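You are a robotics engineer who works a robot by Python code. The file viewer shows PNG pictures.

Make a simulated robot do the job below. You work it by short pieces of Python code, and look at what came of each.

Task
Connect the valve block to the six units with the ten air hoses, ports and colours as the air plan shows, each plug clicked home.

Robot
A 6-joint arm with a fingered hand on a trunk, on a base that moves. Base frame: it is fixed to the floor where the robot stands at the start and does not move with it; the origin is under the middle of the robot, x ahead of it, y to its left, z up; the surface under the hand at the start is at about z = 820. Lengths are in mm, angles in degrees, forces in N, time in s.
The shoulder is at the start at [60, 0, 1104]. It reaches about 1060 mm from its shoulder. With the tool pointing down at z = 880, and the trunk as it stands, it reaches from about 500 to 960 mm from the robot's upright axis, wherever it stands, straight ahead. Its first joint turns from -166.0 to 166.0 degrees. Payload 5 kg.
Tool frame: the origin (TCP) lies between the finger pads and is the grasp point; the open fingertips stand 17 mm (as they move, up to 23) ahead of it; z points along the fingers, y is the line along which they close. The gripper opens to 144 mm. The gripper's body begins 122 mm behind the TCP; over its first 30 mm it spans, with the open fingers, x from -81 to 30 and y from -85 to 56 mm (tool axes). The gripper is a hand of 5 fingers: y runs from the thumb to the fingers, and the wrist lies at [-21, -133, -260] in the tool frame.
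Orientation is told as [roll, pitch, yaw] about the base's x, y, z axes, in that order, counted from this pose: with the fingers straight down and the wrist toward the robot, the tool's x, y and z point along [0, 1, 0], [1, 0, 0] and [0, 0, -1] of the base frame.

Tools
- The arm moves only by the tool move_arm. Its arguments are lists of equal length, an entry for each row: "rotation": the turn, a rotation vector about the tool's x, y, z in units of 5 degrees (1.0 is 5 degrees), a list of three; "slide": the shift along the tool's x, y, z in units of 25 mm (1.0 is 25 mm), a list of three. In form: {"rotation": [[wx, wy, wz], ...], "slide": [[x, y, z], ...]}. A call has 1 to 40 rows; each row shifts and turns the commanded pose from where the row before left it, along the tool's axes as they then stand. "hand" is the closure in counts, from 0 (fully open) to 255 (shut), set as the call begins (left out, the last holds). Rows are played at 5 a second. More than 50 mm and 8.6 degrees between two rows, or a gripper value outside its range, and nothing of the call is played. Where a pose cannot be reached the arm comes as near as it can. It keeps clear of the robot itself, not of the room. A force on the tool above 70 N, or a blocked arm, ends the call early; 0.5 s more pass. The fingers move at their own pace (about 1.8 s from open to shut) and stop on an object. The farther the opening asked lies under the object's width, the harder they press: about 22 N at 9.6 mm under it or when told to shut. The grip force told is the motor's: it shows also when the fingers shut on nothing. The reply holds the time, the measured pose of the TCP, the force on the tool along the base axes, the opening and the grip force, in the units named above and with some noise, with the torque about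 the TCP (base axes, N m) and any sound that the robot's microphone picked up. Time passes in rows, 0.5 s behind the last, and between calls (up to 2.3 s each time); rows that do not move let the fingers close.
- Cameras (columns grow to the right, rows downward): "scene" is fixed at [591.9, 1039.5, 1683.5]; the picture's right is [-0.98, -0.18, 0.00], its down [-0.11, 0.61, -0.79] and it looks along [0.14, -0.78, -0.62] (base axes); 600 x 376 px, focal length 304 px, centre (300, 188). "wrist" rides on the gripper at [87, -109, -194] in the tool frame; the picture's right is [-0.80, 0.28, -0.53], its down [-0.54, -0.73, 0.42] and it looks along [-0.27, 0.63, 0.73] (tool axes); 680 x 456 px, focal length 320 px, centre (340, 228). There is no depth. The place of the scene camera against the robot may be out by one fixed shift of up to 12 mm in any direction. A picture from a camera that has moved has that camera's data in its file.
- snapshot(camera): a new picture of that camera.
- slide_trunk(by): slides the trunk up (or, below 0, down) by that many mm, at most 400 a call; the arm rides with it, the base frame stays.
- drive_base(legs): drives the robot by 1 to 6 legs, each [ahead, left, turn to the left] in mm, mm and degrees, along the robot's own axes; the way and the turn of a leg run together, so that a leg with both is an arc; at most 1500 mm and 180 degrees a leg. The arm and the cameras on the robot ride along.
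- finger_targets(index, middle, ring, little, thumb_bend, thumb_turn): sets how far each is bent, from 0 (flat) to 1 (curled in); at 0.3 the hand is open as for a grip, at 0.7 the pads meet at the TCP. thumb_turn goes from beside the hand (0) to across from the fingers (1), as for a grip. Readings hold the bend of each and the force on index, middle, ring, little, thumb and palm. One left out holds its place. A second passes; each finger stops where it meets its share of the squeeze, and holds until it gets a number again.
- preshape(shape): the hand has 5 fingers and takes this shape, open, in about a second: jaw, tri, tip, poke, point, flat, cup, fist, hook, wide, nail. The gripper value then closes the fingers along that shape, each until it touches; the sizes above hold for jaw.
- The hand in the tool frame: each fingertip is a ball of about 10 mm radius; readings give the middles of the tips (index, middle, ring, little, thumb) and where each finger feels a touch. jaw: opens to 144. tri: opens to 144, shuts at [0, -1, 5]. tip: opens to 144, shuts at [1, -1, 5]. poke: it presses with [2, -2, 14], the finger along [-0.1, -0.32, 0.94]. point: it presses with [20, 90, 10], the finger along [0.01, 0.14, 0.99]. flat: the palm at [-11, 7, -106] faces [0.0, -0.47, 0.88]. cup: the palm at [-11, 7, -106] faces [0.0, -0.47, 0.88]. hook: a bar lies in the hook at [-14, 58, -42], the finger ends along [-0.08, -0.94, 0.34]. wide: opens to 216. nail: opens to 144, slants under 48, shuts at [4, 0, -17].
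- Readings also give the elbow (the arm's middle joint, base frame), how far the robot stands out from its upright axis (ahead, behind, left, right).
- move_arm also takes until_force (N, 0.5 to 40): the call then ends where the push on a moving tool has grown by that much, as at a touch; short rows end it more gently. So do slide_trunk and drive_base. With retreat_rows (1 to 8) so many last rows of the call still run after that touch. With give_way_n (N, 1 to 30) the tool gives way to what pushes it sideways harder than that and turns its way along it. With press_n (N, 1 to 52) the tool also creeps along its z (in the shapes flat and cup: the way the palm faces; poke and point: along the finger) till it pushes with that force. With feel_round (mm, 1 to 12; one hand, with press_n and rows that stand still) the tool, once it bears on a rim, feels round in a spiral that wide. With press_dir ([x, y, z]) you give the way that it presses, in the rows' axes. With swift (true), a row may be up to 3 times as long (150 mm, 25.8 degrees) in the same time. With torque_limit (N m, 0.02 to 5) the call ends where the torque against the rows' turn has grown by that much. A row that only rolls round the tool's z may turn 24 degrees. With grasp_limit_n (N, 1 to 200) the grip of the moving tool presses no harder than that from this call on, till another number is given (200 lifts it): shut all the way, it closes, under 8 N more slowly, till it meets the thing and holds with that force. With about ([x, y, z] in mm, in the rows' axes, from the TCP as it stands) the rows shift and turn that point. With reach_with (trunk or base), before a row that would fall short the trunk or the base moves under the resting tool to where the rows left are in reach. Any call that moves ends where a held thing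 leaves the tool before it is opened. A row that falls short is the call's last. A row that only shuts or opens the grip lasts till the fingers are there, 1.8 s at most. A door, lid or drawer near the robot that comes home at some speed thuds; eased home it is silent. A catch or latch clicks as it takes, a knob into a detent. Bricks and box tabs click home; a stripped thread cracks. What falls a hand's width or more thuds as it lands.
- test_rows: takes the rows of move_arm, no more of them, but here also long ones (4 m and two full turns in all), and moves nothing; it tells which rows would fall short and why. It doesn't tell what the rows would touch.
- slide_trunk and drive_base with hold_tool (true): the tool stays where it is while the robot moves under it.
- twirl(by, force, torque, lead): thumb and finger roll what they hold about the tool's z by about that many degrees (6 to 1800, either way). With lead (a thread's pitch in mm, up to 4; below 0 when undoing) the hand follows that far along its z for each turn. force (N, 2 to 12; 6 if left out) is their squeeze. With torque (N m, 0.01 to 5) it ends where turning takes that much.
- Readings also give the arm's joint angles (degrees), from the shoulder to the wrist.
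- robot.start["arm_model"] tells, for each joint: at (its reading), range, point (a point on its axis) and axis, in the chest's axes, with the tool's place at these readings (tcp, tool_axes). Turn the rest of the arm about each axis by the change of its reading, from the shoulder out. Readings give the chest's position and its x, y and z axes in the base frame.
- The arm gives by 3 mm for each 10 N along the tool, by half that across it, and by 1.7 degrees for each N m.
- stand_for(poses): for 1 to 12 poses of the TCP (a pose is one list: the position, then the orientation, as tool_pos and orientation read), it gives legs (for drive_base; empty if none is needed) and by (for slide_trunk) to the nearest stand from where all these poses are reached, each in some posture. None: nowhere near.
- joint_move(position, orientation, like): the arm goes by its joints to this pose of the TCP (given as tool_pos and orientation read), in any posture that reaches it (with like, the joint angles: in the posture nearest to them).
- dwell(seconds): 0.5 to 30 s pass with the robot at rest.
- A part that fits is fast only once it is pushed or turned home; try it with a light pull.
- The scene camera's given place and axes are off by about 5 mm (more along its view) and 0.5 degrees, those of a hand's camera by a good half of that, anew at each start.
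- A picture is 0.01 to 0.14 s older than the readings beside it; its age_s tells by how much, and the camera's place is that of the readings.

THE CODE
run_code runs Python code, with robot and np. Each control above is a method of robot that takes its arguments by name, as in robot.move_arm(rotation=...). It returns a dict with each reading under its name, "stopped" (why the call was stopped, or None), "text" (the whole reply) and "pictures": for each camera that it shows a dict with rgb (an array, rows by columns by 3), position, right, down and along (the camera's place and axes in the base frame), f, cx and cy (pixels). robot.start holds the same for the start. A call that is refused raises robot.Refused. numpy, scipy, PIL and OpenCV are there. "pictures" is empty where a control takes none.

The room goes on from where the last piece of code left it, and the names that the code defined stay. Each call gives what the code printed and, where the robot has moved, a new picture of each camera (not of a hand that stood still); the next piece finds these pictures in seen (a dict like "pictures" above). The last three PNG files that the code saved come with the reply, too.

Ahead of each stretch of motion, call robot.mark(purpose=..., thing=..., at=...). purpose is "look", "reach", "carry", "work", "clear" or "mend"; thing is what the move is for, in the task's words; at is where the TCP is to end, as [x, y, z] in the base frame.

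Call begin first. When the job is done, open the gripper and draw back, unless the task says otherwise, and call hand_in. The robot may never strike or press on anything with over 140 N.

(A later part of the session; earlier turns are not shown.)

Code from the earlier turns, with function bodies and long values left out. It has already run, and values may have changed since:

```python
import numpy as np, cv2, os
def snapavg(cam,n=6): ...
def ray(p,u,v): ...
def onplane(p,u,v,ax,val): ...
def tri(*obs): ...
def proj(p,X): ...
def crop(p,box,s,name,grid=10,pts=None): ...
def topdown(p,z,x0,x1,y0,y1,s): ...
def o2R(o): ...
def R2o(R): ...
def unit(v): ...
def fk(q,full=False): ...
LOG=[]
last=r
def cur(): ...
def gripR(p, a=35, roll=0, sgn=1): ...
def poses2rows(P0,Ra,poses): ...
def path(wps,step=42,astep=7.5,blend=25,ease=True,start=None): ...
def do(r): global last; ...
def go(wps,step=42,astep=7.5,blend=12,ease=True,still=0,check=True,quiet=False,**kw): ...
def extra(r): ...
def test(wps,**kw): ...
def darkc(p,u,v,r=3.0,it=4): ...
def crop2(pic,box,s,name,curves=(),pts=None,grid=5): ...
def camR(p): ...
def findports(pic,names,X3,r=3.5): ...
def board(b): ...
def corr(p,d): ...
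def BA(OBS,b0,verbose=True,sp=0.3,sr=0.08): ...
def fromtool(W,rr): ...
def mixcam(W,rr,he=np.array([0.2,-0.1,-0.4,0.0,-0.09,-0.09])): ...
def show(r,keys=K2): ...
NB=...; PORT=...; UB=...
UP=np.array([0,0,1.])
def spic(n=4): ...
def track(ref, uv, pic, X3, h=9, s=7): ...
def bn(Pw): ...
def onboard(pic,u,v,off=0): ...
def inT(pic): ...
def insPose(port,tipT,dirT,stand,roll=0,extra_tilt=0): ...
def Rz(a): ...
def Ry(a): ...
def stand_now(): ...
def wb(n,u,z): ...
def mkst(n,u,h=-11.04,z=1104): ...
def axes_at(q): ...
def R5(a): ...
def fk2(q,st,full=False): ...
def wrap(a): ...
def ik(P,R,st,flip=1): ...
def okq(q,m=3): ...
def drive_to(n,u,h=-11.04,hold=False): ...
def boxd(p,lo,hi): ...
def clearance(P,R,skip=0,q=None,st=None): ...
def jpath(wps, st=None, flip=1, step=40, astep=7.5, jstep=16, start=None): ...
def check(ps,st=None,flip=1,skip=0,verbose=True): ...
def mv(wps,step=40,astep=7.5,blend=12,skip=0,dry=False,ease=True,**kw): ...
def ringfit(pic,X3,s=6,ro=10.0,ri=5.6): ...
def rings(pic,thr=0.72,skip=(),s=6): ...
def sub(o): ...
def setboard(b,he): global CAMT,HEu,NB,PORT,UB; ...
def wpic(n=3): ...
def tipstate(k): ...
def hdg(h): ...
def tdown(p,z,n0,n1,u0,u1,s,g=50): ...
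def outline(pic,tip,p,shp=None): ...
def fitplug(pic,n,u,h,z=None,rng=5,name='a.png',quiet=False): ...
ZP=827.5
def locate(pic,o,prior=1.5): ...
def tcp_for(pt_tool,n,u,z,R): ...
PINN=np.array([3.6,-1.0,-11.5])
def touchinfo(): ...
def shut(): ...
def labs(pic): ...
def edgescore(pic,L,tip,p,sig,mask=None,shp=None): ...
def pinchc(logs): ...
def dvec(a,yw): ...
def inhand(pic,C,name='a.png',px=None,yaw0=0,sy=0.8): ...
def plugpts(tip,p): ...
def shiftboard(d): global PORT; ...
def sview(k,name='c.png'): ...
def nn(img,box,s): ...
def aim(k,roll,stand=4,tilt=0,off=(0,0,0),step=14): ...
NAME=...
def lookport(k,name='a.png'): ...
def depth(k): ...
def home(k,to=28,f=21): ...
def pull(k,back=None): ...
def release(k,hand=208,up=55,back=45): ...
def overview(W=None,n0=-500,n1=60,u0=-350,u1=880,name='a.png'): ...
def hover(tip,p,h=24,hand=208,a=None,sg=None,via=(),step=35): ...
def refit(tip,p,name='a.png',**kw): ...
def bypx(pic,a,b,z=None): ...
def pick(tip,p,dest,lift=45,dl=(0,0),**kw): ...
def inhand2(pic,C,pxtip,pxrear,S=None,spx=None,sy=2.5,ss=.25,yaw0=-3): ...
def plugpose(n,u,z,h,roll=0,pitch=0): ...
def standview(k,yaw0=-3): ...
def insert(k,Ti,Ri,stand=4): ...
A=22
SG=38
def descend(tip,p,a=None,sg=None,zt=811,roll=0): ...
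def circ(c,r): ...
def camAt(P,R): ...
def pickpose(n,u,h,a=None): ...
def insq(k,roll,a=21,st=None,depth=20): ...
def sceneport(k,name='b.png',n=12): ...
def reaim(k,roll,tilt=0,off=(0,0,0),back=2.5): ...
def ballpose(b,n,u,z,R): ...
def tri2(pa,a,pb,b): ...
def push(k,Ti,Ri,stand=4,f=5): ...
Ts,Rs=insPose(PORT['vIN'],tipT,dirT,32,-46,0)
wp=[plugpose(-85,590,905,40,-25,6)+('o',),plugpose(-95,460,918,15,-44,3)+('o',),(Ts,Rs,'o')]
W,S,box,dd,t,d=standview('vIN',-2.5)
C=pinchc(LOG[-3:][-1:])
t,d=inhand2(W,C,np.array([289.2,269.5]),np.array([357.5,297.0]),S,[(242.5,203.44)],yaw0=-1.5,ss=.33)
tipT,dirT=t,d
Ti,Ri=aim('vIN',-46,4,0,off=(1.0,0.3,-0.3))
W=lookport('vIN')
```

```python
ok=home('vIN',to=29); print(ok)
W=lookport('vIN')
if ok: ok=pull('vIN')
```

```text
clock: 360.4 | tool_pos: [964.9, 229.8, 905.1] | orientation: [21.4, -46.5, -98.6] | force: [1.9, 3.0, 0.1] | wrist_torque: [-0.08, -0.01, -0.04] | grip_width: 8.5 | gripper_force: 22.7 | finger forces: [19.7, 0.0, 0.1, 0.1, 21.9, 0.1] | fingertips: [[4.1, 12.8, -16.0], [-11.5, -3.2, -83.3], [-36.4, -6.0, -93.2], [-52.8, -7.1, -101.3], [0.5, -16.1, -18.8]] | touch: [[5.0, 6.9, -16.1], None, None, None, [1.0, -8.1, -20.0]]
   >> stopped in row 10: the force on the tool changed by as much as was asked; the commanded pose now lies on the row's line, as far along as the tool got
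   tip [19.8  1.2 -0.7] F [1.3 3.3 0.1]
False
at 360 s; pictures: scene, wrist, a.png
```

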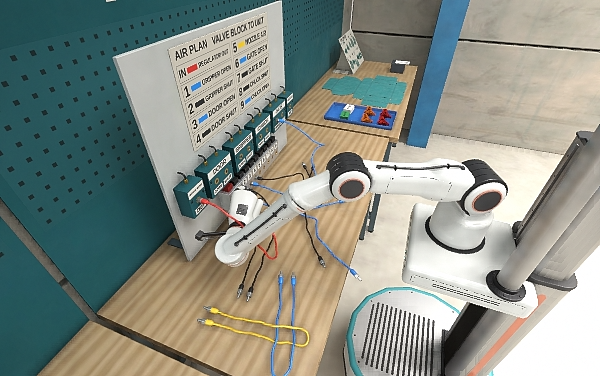

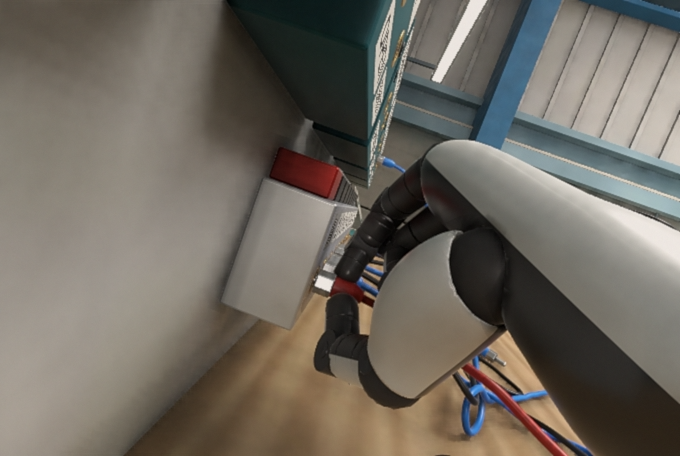

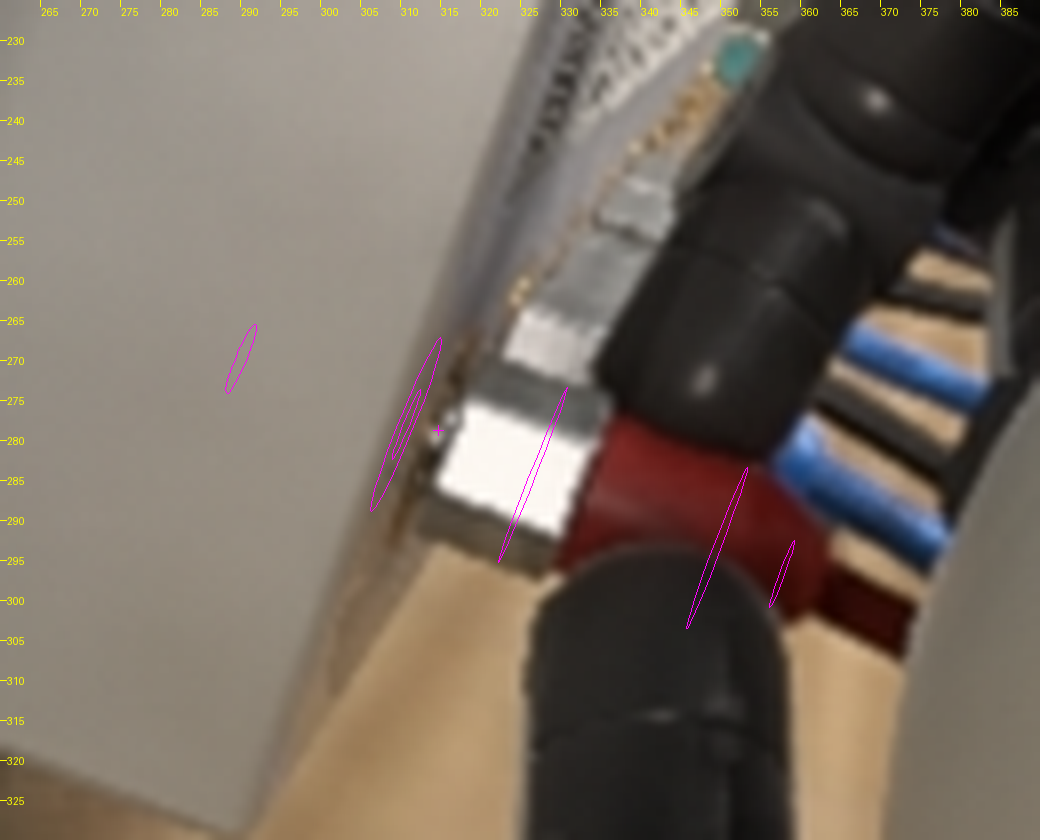

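```python
P,R=cur()
r=go([(P+1.2*UB+1.5*NB,R),(P+1.2*UB+11*NB,R)],step=2.2,blend=0,ease=False,until_force=27); tipstate('vIN')
ok='snap' in r['text']
W=lookport('vIN')
if ok: ok=pull('vIN')
```

```text
clock: 361.8 | tool_pos: [968.8, 229.9, 904.7] | orientation: [21.8, -46.2, -99.2] | force: [-19.4, 4.1, 2.7] | wrist_torque: [-0.04, -0.29, 0.14] | grip_width: 8.7 | gripper_force: 21.7 | finger forces: [22.2, 0.0, 0.0, 0.0, 20.9, 0.0] | fingertips: [[4.1, 12.8, -16.0], [-11.5, -3.2, -83.3], [-36.4, -6.0, -93.2], [-52.8, -7.1, -101.3], [-0.3, -16.0, -18.7]] | touch: [[5.5, 6.8, -16.0], None, None, None, [0.1, -8.3, -19.3]]
   >> heard: snap
   tip [23.6  1.8 -0.9] F [-19.8   0.4   2.7]
   tip [19.1  1.3  0.1] F [ 6.6  1.6 -0.8]
   pull holds 6.6
at 363 s; pictures: scene, wrist, a.png
```

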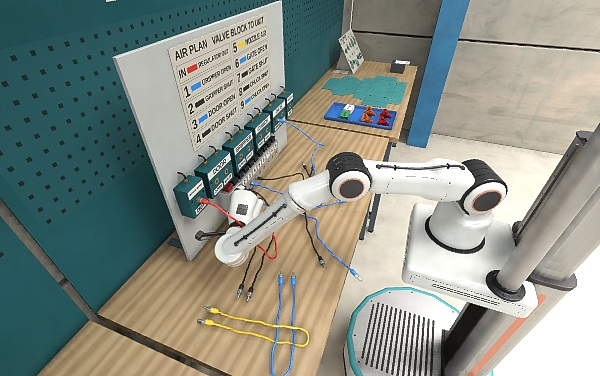

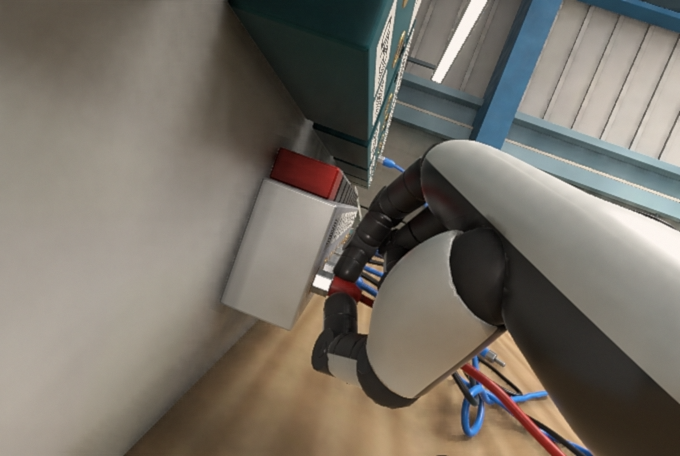

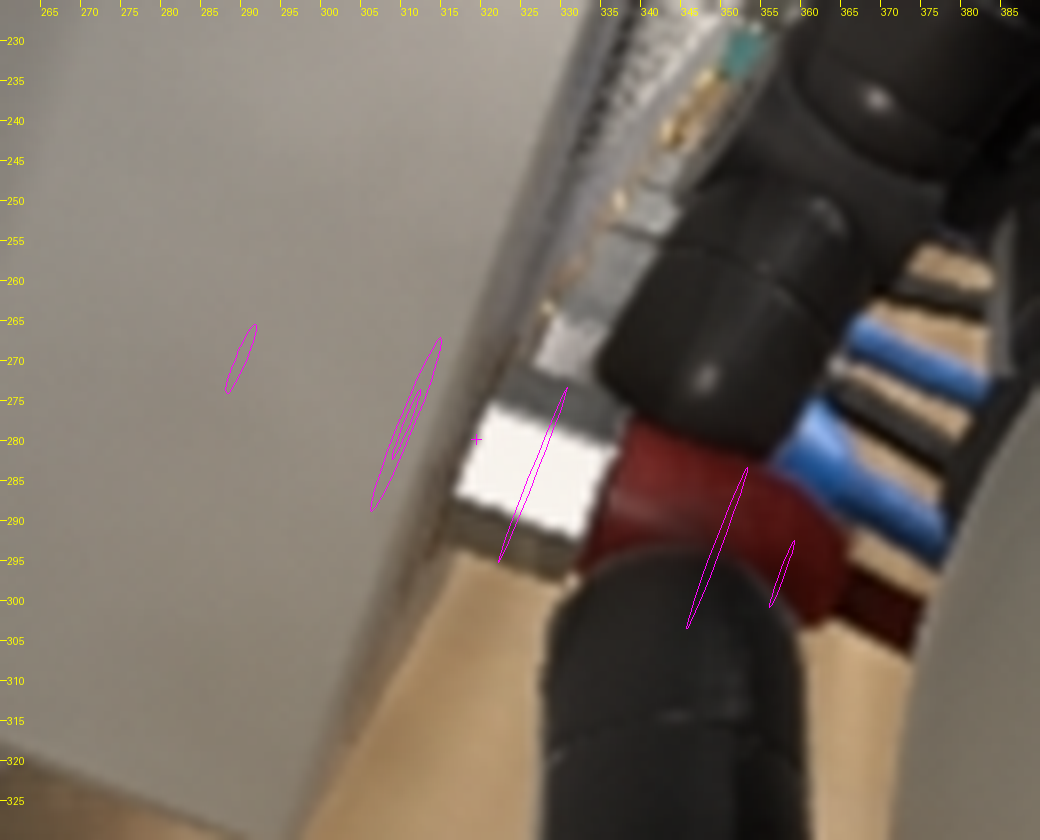

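```python
wp=release('vIN',up=55,back=30)
COL='blue'
w=wp+[(wb(-85,540,935),gripR(hdg(18),22,-42),'o'),(wb(-105,650,985),gripR(hdg(35),22,-25),'o'),(wb(-200,620,1110),gripR(hdg(50),18,0),'o'),(wb(-330,430,1080),gripR(hdg(65),8,12),'o')]
r=mv(w,still=1,quiet=True)
W=wpic(3); S=overview(n0=-560,u0=-350,u1=880)
```

```text
open 27.5 [0.0, 0.1, 0.1, 0.0, 0.1, 0.1] [0.9, 0.1, 0.5]
CHECK True 19 rows; qmin [ -45.  -12.    0.   60. -119.   43.   41.] qmax [-13.  73.   0. 132. -28. 115. 127.] dq 11.0 clear (np.float64(18.7), ('block', 1)) row 0
at 370 s; pictures: scene, wrist, a.png
```

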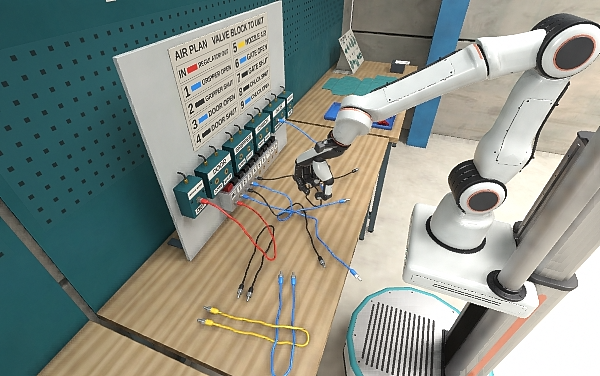

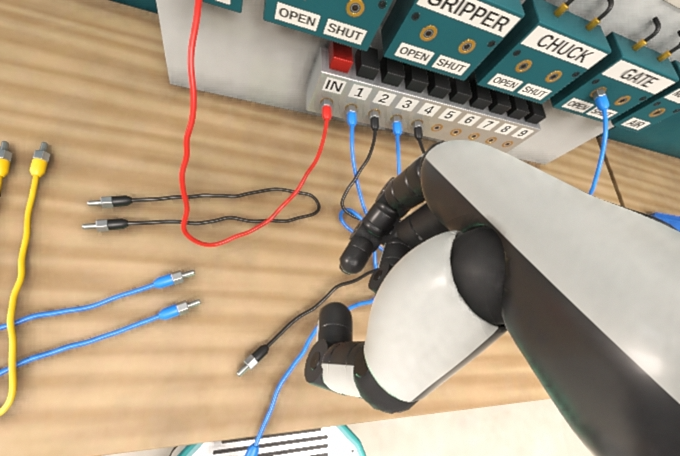

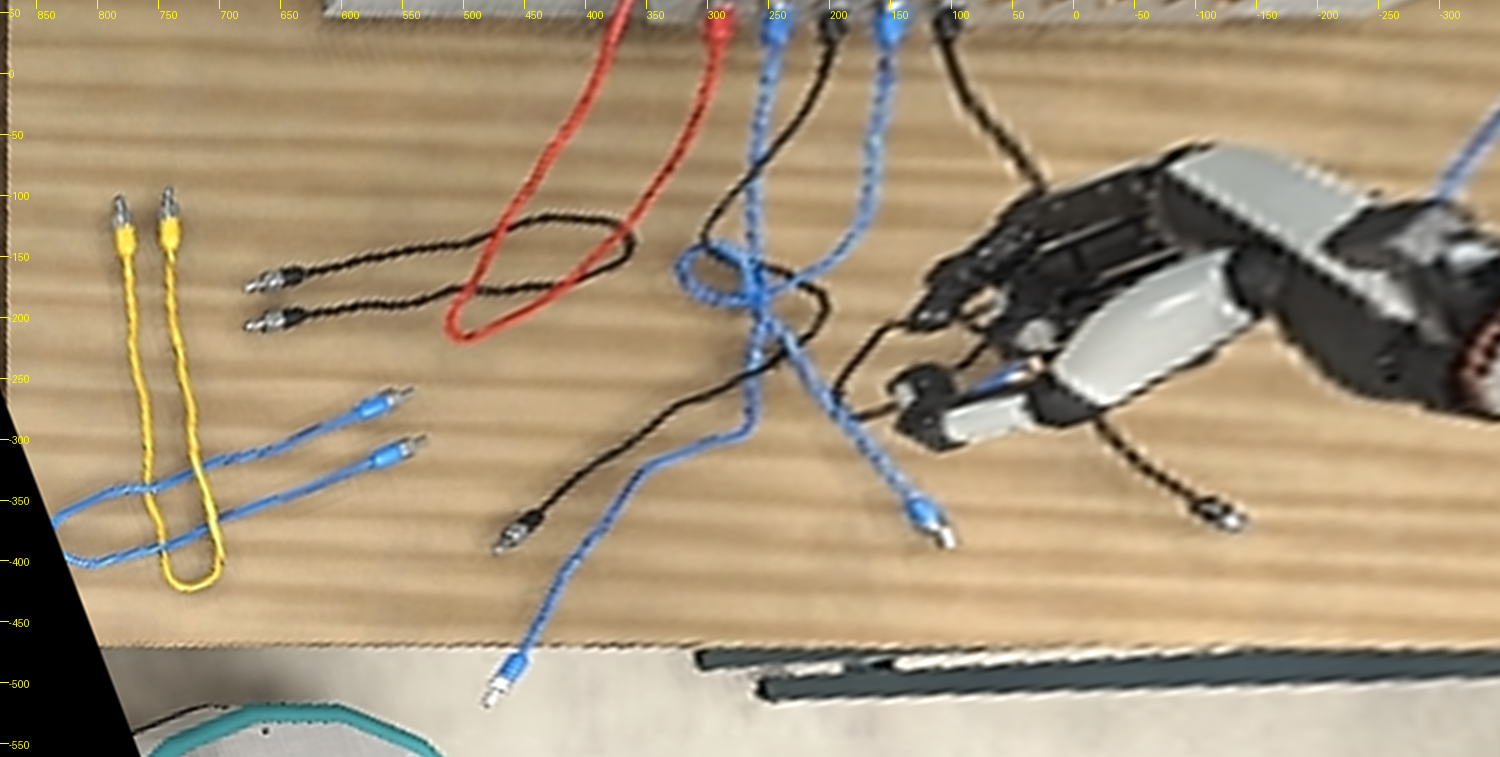

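```python
tip,p=fitplug(S,-368,118,217,name='a.png')
st=stand_now()
for h in(195,200,205,210,215):
    print(h,[(a,(lambda q:q.round(0)[[3,4,5,6]].tolist())(ik(*pickpose(-368,118,h,a),st))) for a in(16,22,28)])
for u in(280,240,200):
    st=mkst(-815,u,z=1172); print(u,ik(*pickpose(-368,118,215),st).round(0),ik(*insq('doO',0,13),st),ik(*pickpose(-495,470,152),st).round(0),ik(*pickpose(-362,-118,240),st).round(0))
```

```text
plug middle n,u,heading [-366.9  119.9  228.5] score 14.75
195 [(16, [84.0, -13.0, 94.0, -167.0]), (22, [79.0, -18.0, 100.0, -164.0]), (28, [73.0, -24.0, 107.0, -162.0])]
200 [(16, [83.0, -16.0, 95.0, -170.0]), (22, [79.0, -21.0, 101.0, -167.0]), (28, [74.0, -26.0, 107.0, -165.0])]
205 [(16, [83.0, -18.0, 96.0, -173.0]), (22, [79.0, -23.0, 101.0, -169.0]), (28, [74.0, -29.0, 107.0, -167.0])]
210 [(16, [84.0, -21.0, 96.0, -175.0]), (22, [80.0, -26.0, 101.0, -172.0]), (28, [75.0, -31.0, 107.0, -169.0])]
215 [(16, [84.0, -23.0, 96.0, -178.0]), (22, [80.0, -28.0, 101.0, -174.0]), (28, [76.0, -33.0, 106.0, -172.0])]
280 [  19.   55.    0.   86.  -23.   97. -170.] [-25.01  56.23   0.    43.89 -71.83 105.6   90.34] [  -3.   32.    0.  141.   73.   49. -148.] [ 32.  65.   0.  66. -52. 106. 159.]
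240 [  15.   54.    0.   89.  -20.   95. -167.] [-27.81  62.65   0.    32.42 -75.5  113.65  85.36] [ -10.   32.    0.  140.   80.   48. -147.] [ 29.  62.   0.  72. -49. 103. 164.]
200 [  11.   53.    0.   91.  -16.   93. -164.] None [ -17.   33.    0.  139.   86.   47. -146.] [ 25.  59.   0.  77. -46. 101. 168.]
at 370 s; pictures: a.png
```

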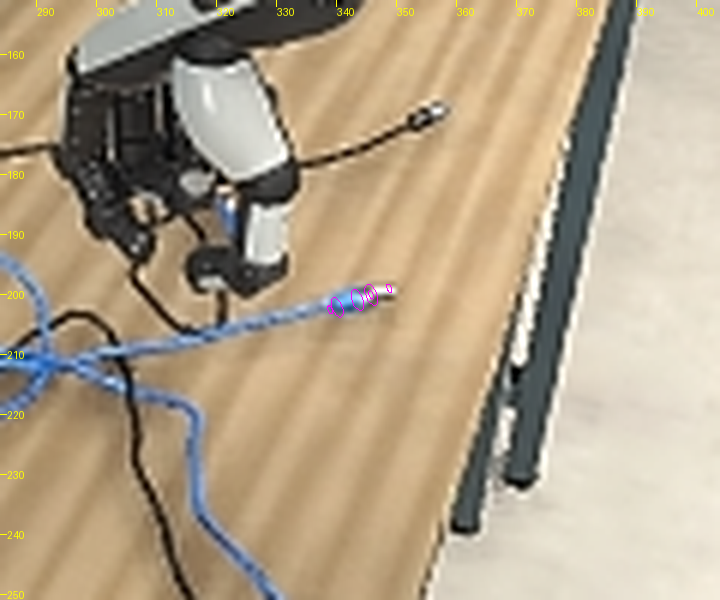

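```python
p=hdg(207); tip=wb(-368,119,ZP)+26*p
Rg=gripR(p,A); T=tip-SG*p-Rg@PINN
robot.mark(purpose='reach',thing='blue hose plug',at=T.round().tolist())
r=mv([(wb(-345,270,1010),gripR(hdg(140),18,5),'o'),(T+[0,0,70],Rg,'o'),(T+[0,0,25],Rg)],astep=8.4,still=1,quiet=True)
W=wpic(); tip,p=fitplug(W,-370,119,214,rng=7.5)
```

```text
CHECK False 21 rows; qmin [ -12.  -10.    0.   81.  -26.   45. -172.] qmax [ 27.  56.   0. 130.  17. 106.  34.] dq 15.0 clear (np.float64(25.2), ('table', 1)) row 20
Traceback (most recent call last):
  File "code144", line 4, in <module>
    r=mv([(wb(-345,270,1010),gripR(hdg(140),18,5),'o'),(T+[0,0,70],Rg,'o'),(T+[0,0,25],Rg)],astep=8.4,still=1,quiet=True)
  File "code32", line 47, in mv
    assert ok,'not played'
           ^^
AssertionError: not played
at 370 s; pictures: scene, wrist
```

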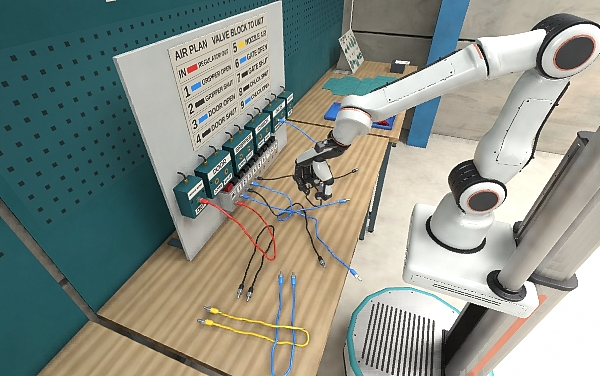

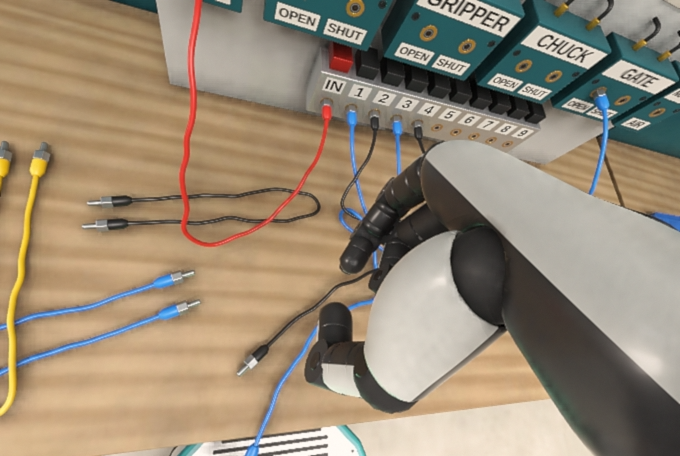

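```python
print([j['range'] for j in robot.start['arm_model']['joints']] if 'joints' in robot.start['arm_model'] else robot.start['arm_model'])
p=hdg(205); tip=wb(-368,119,ZP)+26*p
Rg=gripR(p,A); T=tip-SG*p-Rg@PINN
r=mv([(wb(-345,270,1010),gripR(hdg(140),18,5),'o'),(T+[0,0,70],gripR(hdg(198),A),'o'),(T+[0,0,25],Rg)],astep=8.4,still=1,quiet=True)
W=wpic(); tip,p=fitplug(W,-370,119,214,rng=7.5)
```

```text
{'at': [47.28, -11.98, 0.0, 109.62, 11.73, 69.63, -77.0], 'range': [[-164.0, 164.0], [-84.0, 118.0], [0.0, 0.0], [2.0, 147.0], [-164.0, 164.0], [-164.0, 164.0], [-172.0, 172.0]], 'point': [[59.7, 0.1, -171.4], [59.7, 0.2, 0.3], [44.7, 16.4, 104.1], [35.8, 26.0, 354.4], [127.6, -73.4, 375.8], [315.2, -276.5, 338.8], [357.3, -276.6, 282.9]], 'axis': [[0.0003, -0.0001, -1.0], [0.7346, 0.6785, 0.0001], [0.0, 0.0, 0.0], [0.7346, 0.6785, 0.0001], [0.6725, -0.7281, -0.1326], [0.975, 0.1939, 0.1082], [0.6018, -0.0008, -0.7987]], 'slides': [False, False, False, False, False, False, False], 'tcp': [448.5, -255.4, 78.6], 'tool_axes': [[0.0009, 1.0, -0.0003], [1.0, -0.0009, 0.0], [0.0, -0.0003, -1.0]]}
CHECK True 20 rows; qmin [ -12.  -10.    0.   80.  -25.   45. -170.] qmax [ 28.  56.   0. 130.  17. 105.  34.] dq 15.0 clear (np.float64(25.2), ('table', 1)) row 19
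plug middle n,u,heading [-369.7  123.2  220.6] score 12.99
at 376 s; pictures: scene, wrist, a.png
```

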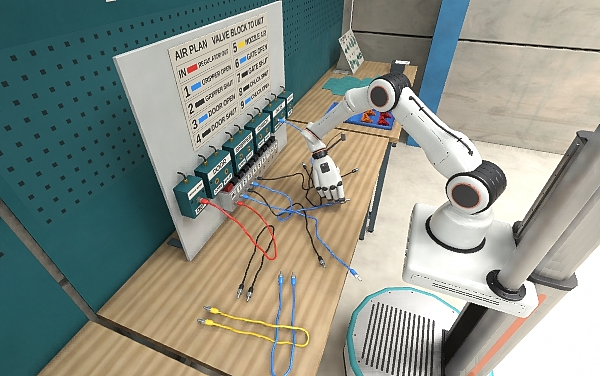

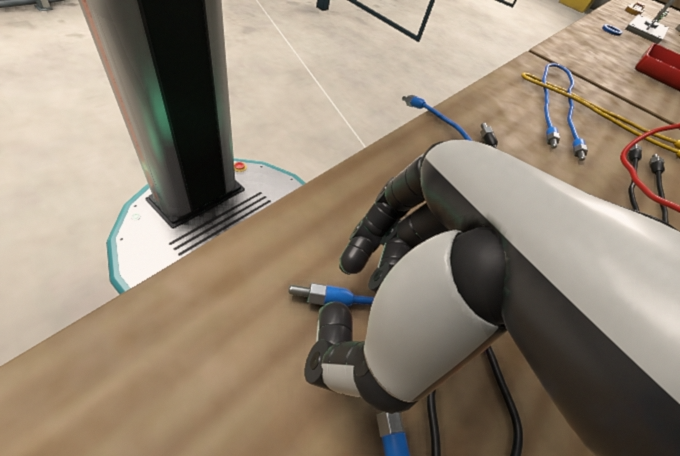

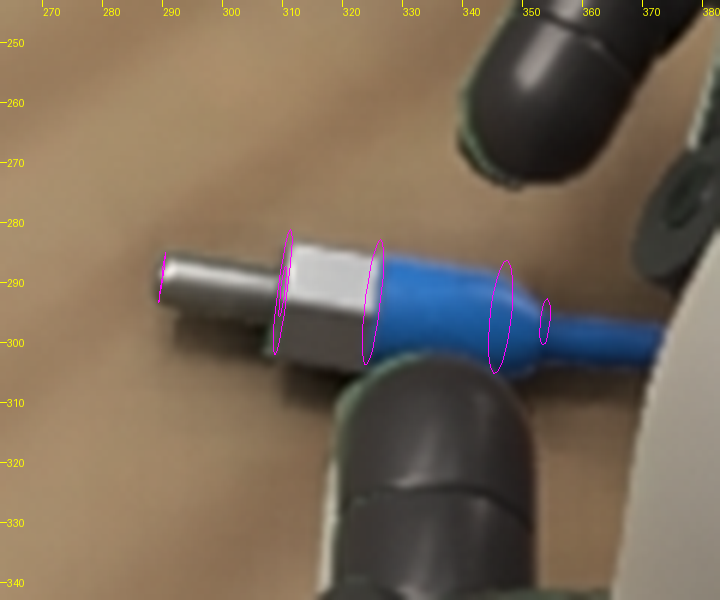

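```python
Rg=gripR(hdg(206),A); c=tip-SG*p; T=c-Rg@PINN; T[2]=817
T2=T+32*hdg(122); 
r=go([(T+[0,0,13],Rg),(T,Rg),(T2,Rg)],step=9,blend=3,ease=False,still=1)
W=wpic(); m=bn(c+26*hdg(122)+12*hdg(207)); tip,p=fitplug(W,m[0],m[1],207,rng=5)
P,R=cur(); c=P+R@PINN; print('station',(tip-c)@p,'lat',(tip-c)@np.cross(p,UP),last['joint angles'])
```

```text
clock: 377.5 | tool_pos: [570.8, 96.3, 817.1] | orientation: [22.0, 0.1, 105.2] | force: [-0.3, 0.4, 0.7] | wrist_torque: [-0.02, -0.06, 0.01] | grip_width: 27.6 | gripper_force: 0.1 | finger forces: [0.0, 0.0, 0.0, 0.0, 0.2, 0.1] | fingertips: [[3.9, 24.1, -16.3], [-13.6, -6.6, -68.1], [-35.2, -10.3, -78.9], [-51.5, -12.4, -88.1], [2.6, -25.3, -18.2]]
plug middle n,u,heading [-388.5  152.   203.7] score 13.23
station 38.838467475587095 lat -2.1770598636907175 [23.9, 53.6, 0.0, 88.4, -19.6, 95.1, -166.4]
at 378 s; pictures: scene, wrist, a.png
```

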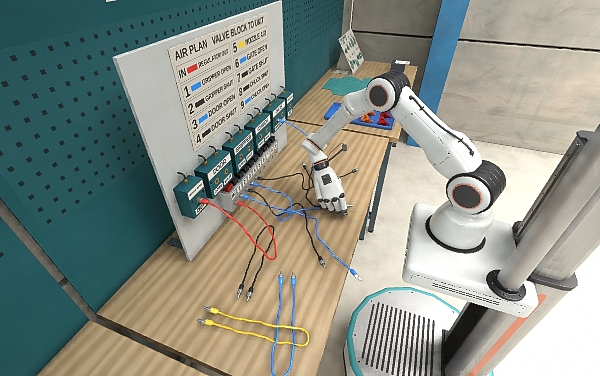

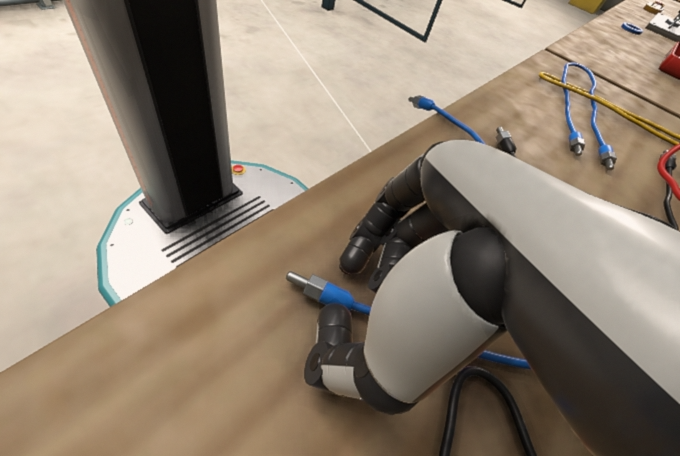

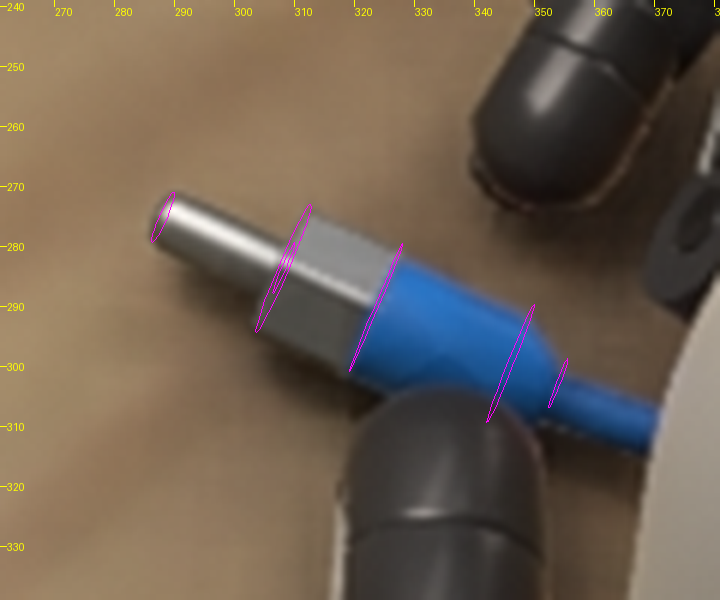

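```python
def grab(dest,dl=(0,0),lift=45,fwd=0):
    P,R=cur(); pp=unit(R[:,0]*[1,1,0])
    r=go([(P+fwd*pp+[0,0,-7],R)],step=4,blend=0,ease=False,until_force=3,quiet=True)
    shut(); P,R=cur()
    robot.mark(purpose='carry',thing=f'{COL} hose plug to {NAME[dest]}',at=(PORT[dest]-20*NB-10*UP).round().tolist())
    return go([(P+[0,0,8],R),(P+[0,0,lift]+dl[0]*NB+dl[1]*UB,R)],step=12,blend=0)
r=grab('doO',dl=(0,20),fwd=1)
W=wpic(); C=pinchc(LOG[-1:]); t,d=inhand(W,C,yaw0=0 if C[2]>-13 else -2); tipT,dirT=t,d
wp=[plugpose(-375,275,905,165,3,12)+('o',),plugpose(-305,375,965,112,10,22)+('o',),plugpose(-215,425,1015,60,15,22)+('o',)]
print(mv(wp,step=30,astep=8,dry=True))
```

```text
>> stopped in row 2: the force on the tool changed by as much as was asked; the commanded pose now lies on the row's line, as far along as the tool got
clock: 380.2 | tool_pos: [569.7, 96.1, 814.3] | orientation: [22.0, 0.0, 105.2] | force: [0.1, 0.2, -0.1] | mean force: [0.13, -0.32, 1.36] | wrist_torque: [0.0, -0.01, 0.0] | grip_width: 12.3 | gripper_force: 6.5 | finger forces: [4.5, 0.0, 0.0, 0.0, 4.8, 0.0] | fingertips: [[4.5, 14.0, -16.4], [-12.4, -4.5, -74.2], [-35.3, -9.9, -83.6], [-50.4, -11.4, -93.1], [2.5, -17.9, -18.1]] | touch: [[4.5, 7.2, -13.2], None, None, None, [1.4, -10.4, -15.6]]
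   touch at [[-382.0, 166.0, 828.0], None, None, None, [-371.0, 152.0, 829.0]]
clock: 381.9 | tool_pos: [574.0, 116.9, 859.0] | orientation: [22.0, 0.1, 105.2] | force: [-1.3, 0.5, -0.2] | wrist_torque: [-0.03, -0.01, -0.01] | grip_width: 5.1 | gripper_force: 9.6 | finger forces: [9.0, 0.0, 0.0, 0.0, 8.8, 0.0] | fingertips: [[4.9, 12.2, -14.2], [-12.1, -3.4, -83.0], [-35.8, -6.5, -92.0], [-53.3, -7.4, -98.6], [4.6, -16.7, -18.8]] | touch: [[1.8, 4.8, -9.5], None, None, None, [-0.2, -8.8, -8.0]]
in hand: tip [41.1 -1.8 -2.1] station,angle,yaw,dy,dz [40.8  9.8  0.1  0.2 -0.3] C [ 0.8 -2.  -8.8] score 11.15 px [288.7 269.8] [353.  301.9]
CHECK True 20 rows; qmin [   2.   10.    0.   94.  -16.   17. -163.] qmax [ 24.  46.   0. 128.  59.  96. -26.] dq 10.0 clear (np.float64(47.1), ('table', 1)) row 0
True
at 382 s; pictures: scene, wrist, a.png
```

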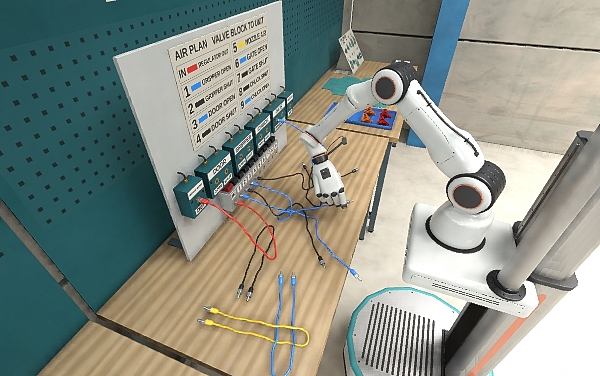

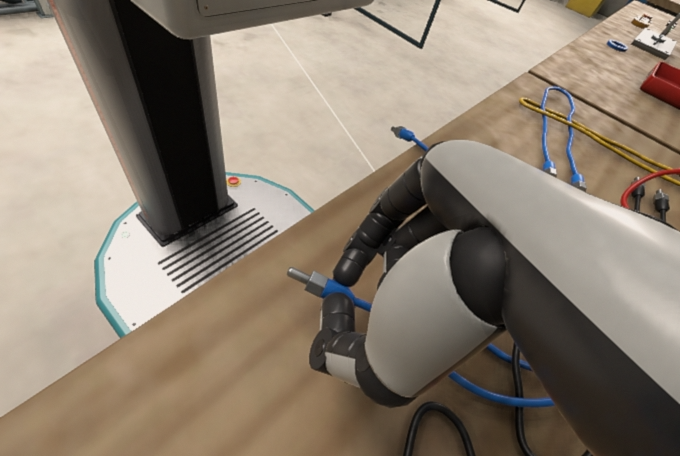

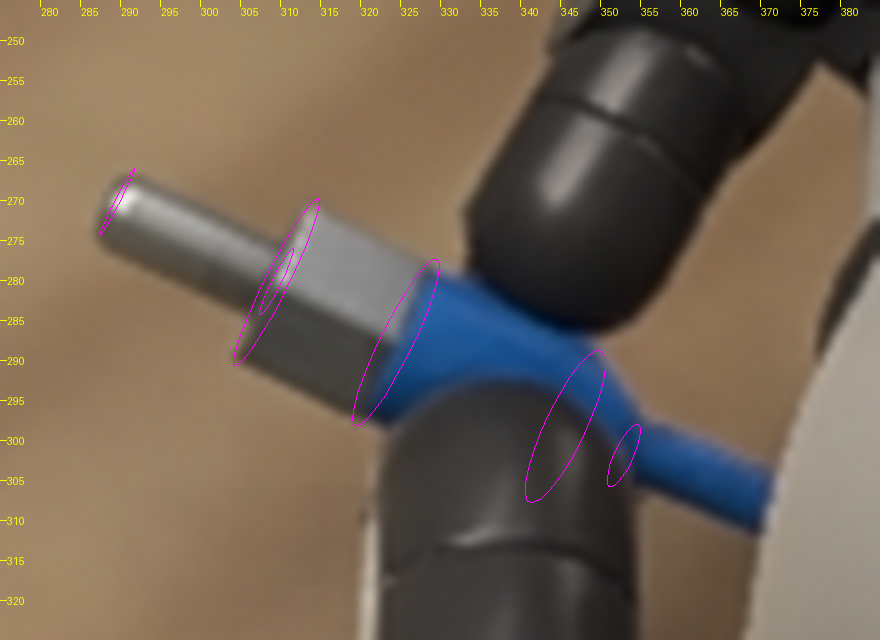

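```python
wp=[plugpose(-375,275,905,165,3,12)+('o',),plugpose(-305,370,965,112,14,22)+('o',),plugpose(-220,415,1010,62,26,20)+('o',),plugpose(-150,435,1045,25,22,14)+('o',)]
r=mv(wp,step=30,astep=8,still=2)
S=spic(4); crop(S,(180,130,400,300),5,'a.png',grid=20)
W=wpic(); C=pinchc(LOG[-1:]); t,d=inhand(W,C,yaw0=0,name='b.png')
```

```text
CHECK True 24 rows; qmin [ -10.   15.    0.   94.  -27.   34. -163.] qmax [ 24.  46.   0. 119.  35.  96.  87.] dq 20.0 clear (np.float64(47.3), ('table', 1)) row 0
clock: 388.1 | tool_pos: [849.6, 328.9, 1028.9] | orientation: [24.7, 21.1, -70.2] | force: [-0.9, 0.6, -0.1] | mean force: [0.07, -0.22, -0.44] | wrist_torque: [0.01, -0.02, 0.03] | grip_width: 5.3 | gripper_force: 10.1 | finger forces: [11.6, 0.1, 0.0, 0.0, 11.3, 0.1] | fingertips: [[3.1, 12.1, -15.1], [-12.7, -2.6, -84.8], [-36.3, -5.5, -93.7], [-53.3, -7.0, -101.2], [3.4, -16.1, -18.8]] | touch: [[0.8, 5.1, -9.3], None, None, None, [1.8, -7.6, -9.4]]
in hand: tip [40.4 -1.2  0.4] station,angle,yaw,dy,dz [40.3 13.9  0.  -0.   0.1] C [ 1.3 -1.2 -9.4] score 11.76 px [288.3 270.9] [353.9 300.8]
at 388 s; pictures: scene, wrist, a.png, b.png
```

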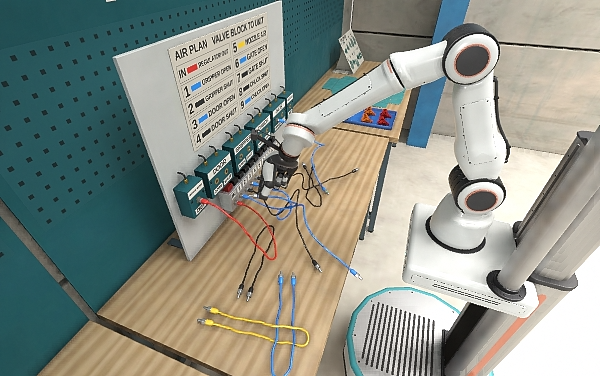

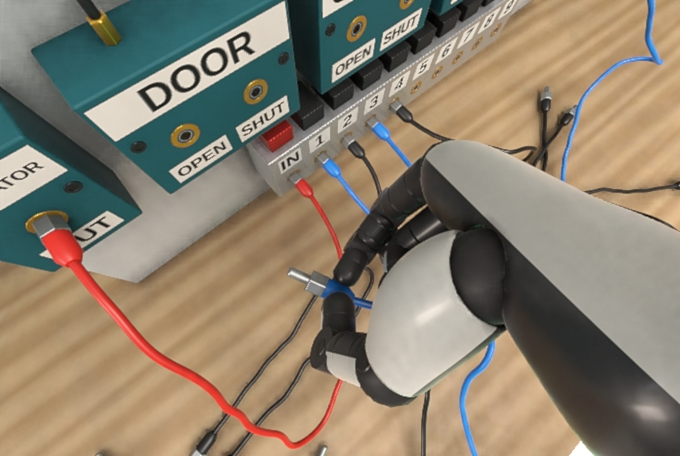

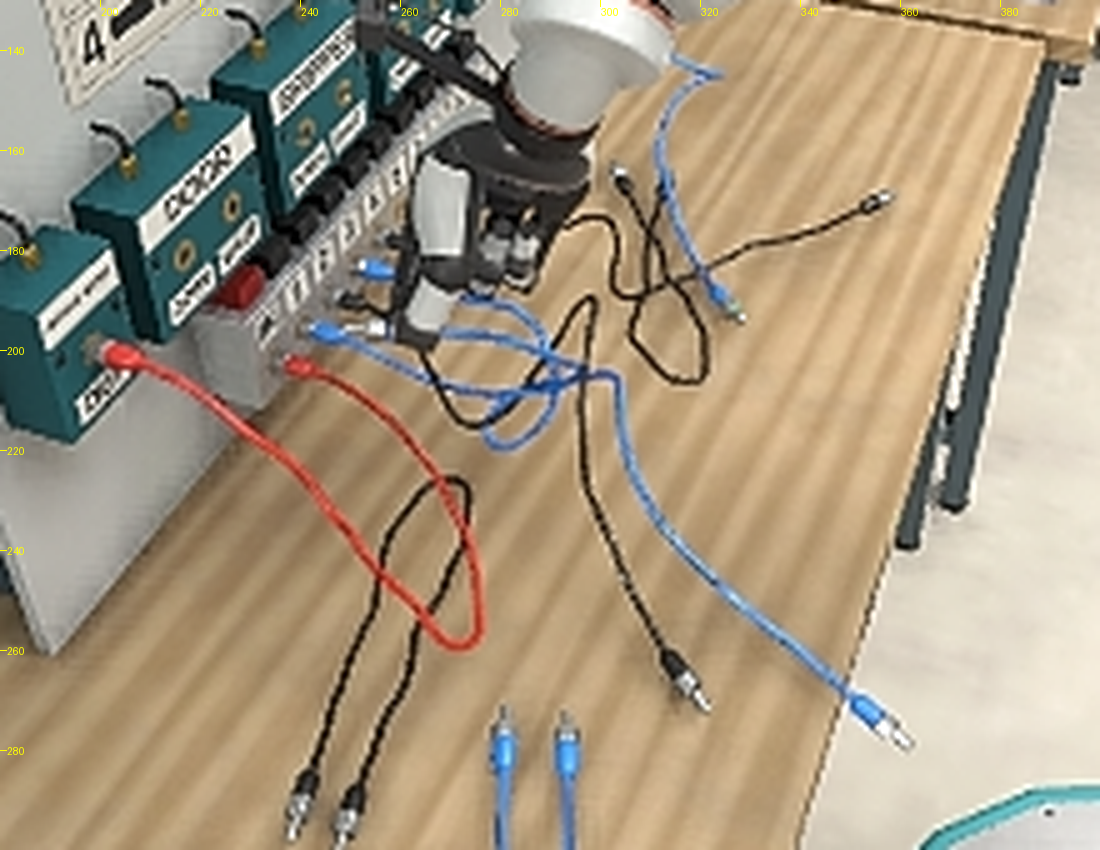

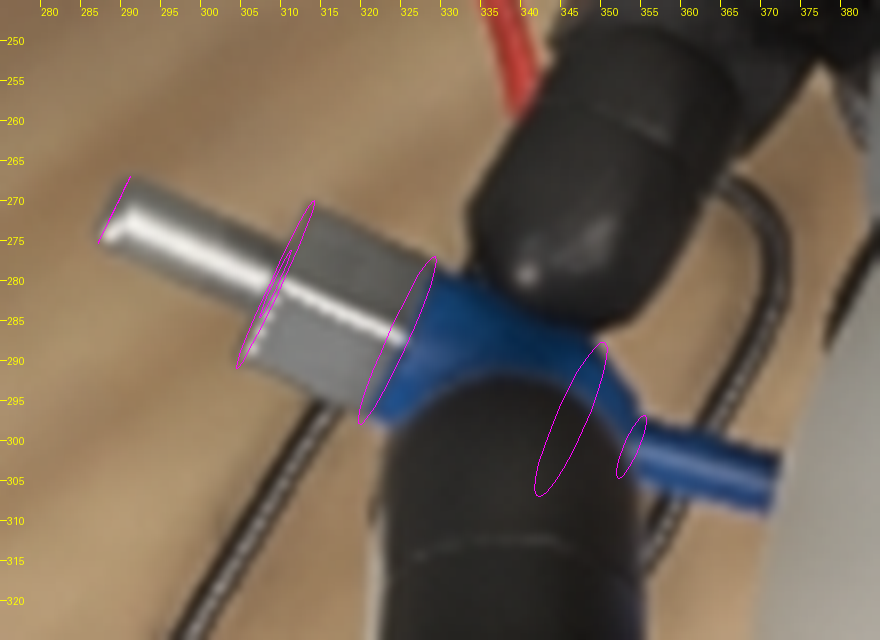

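```python
tipT,dirT=t,d
print(clearance(*insPose(PORT['doO'],tipT,dirT,-21,26,1),2))
Ts,Rs=insPose(PORT['doO'],tipT,dirT,32,26,1)
r=mv([(Ts,Rs,'o')],step=22,astep=6,still=2)
W,S,box,dd,t,d=standview('doO',0)
```

```text
(np.float64(7.0), ('units', 3))
CHECK True 6 rows; qmin [-13.  17.   0.  81. -36.  38.  88.] qmax [-10.  31.   0. 109. -29.  70.  98.] dq 7.0 clear (np.float64(59.7), ('units', 1)) row 5
clock: 390.0 | tool_pos: [929.0, 329.2, 1060.1] | orientation: [15.1, 26.2, -101.1] | force: [0.6, -0.6, 0.4] | mean force: [-0.29, -0.22, -0.31] | wrist_torque: [0.03, -0.05, 0.01] | grip_width: 5.3 | gripper_force: 21.9 | finger forces: [22.6, 0.0, 0.1, 0.0, 22.1, 0.0] | fingertips: [[5.0, 12.1, -14.8], [-11.9, -1.8, -83.4], [-36.3, -5.5, -93.7], [-52.5, -7.6, -101.8], [3.4, -16.1, -18.8]] | touch: [[0.1, 4.8, -8.8], None, None, None, [0.7, -7.5, -8.8]]
    doO [-0.8  0.8] 0.72    doS [ 0.  -0.2] 0.77
board offset [-0.1  0.6  1.8]
in hand: tip [40.8 -1.2 -0.9] station,angle,yaw,dy,dz [41.1 11.2  0.1  0.1 -0.1] C [ 0.4 -1.4 -8.8] score 11.69 px [288.7 269.9] [353.3 301.3]
scene box (213, 175, 243, 191) x25; model tip at [301. 200.]
at 390 s; pictures: scene, wrist, a.png, b.png
```

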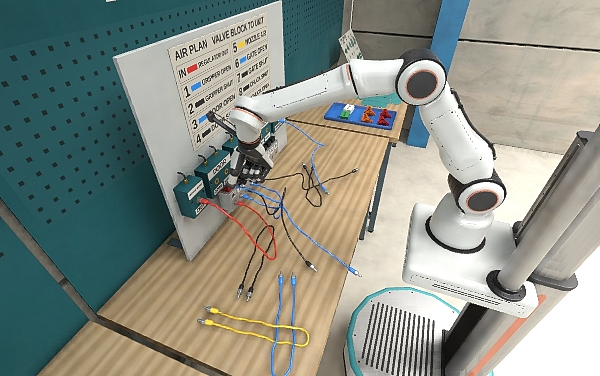

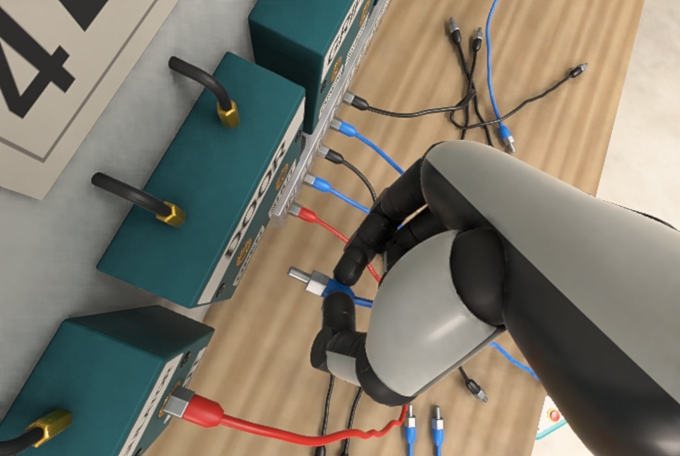

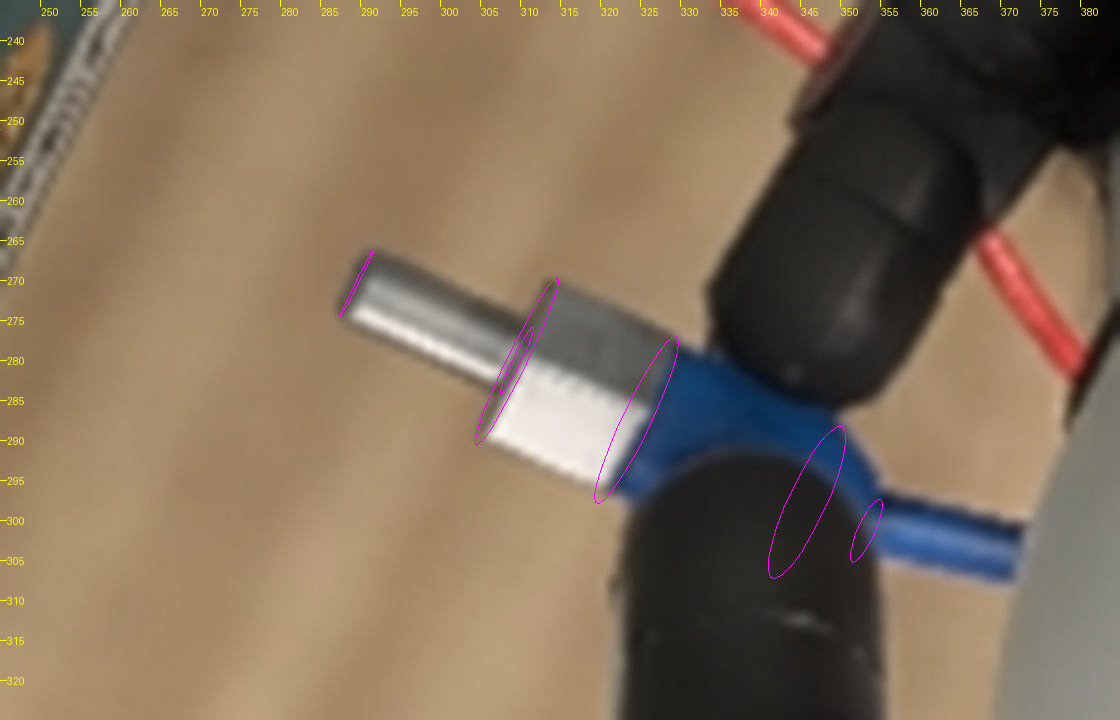

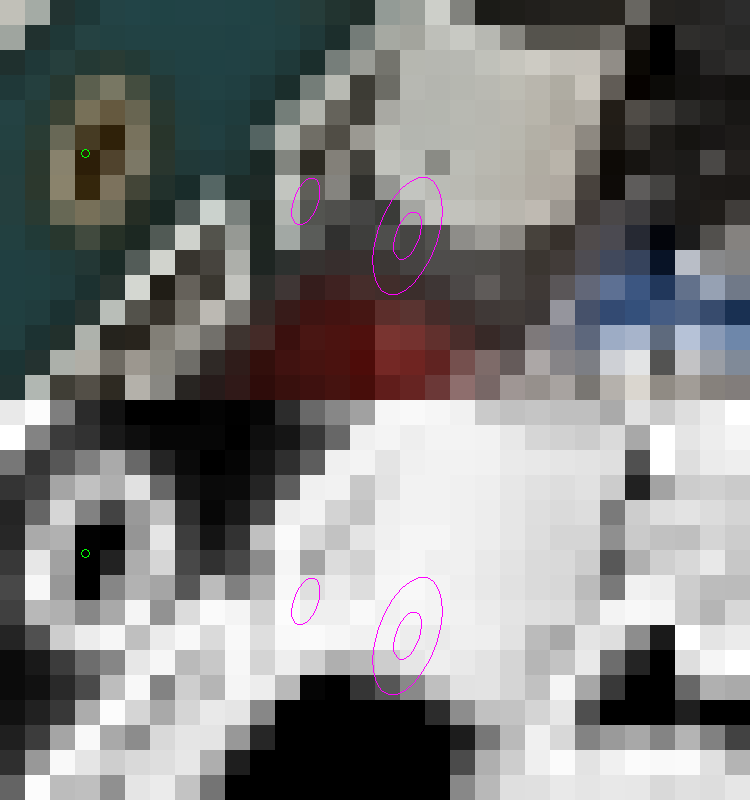

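```python
tipT,dirT=t,dvec(12,0)
Ti,Ri=aim('doO',26,4,1.5,off=(0.3,0.4,-0.7))
ok=insert('doO',Ti,Ri); print(ok)
W=lookport('doO')
if ok: ok=pull('doO')
```

```text
clear at depth (np.float64(6.3), ('units', 3))
   tip [-5.6  1.8  0.1] F [-0.9  0.1 -0.9]
clock: 392.9 | tool_pos: [971.8, 322.0, 1060.4] | orientation: [13.3, 26.3, -100.8] | force: [-5.7, 1.8, 0.2] | wrist_torque: [0.0, -0.09, 0.0] | grip_width: 5.3 | gripper_force: 22.1 | finger forces: [23.2, 0.0, 0.0, 0.0, 23.2, 0.0] | fingertips: [[5.0, 12.1, -14.8], [-11.9, -1.8, -83.4], [-36.3, -5.5, -93.7], [-52.5, -7.6, -101.8], [3.4, -16.1, -18.8]] | touch: [[0.5, 5.8, -9.4], None, None, None, [3.1, -7.6, -9.5]]
   tip [11.7  0.5 -0.5] F [-5.9  0.7  0.2]
clock: 394.8 | tool_pos: [980.8, 319.7, 1059.5] | orientation: [13.3, 26.3, -101.3] | force: [-18.6, 0.7, 1.1] | wrist_torque: [-0.04, -0.22, -0.13] | grip_width: 5.8 | gripper_force: 22.0 | finger forces: [25.1, 0.1, 0.1, 0.0, 23.4, 0.0] | fingertips: [[4.5, 12.9, -14.6], [-11.9, -1.8, -83.4], [-36.3, -5.5, -93.7], [-52.5, -7.6, -101.8], [0.6, -16.5, -17.9]] | touch: [[0.9, 6.2, -10.4], None, None, None, [-2.3, -8.3, -9.2]]
   >> heard: snap
   tip [20.9 -0.4 -1.4] F [-18.4  -2.8   1.1]
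True
   tip [17.2  0.2  0.4] F [ 7.  -1.1 -0.9]
   pull holds 7.0
at 396 s; pictures: scene, wrist, a.png
```

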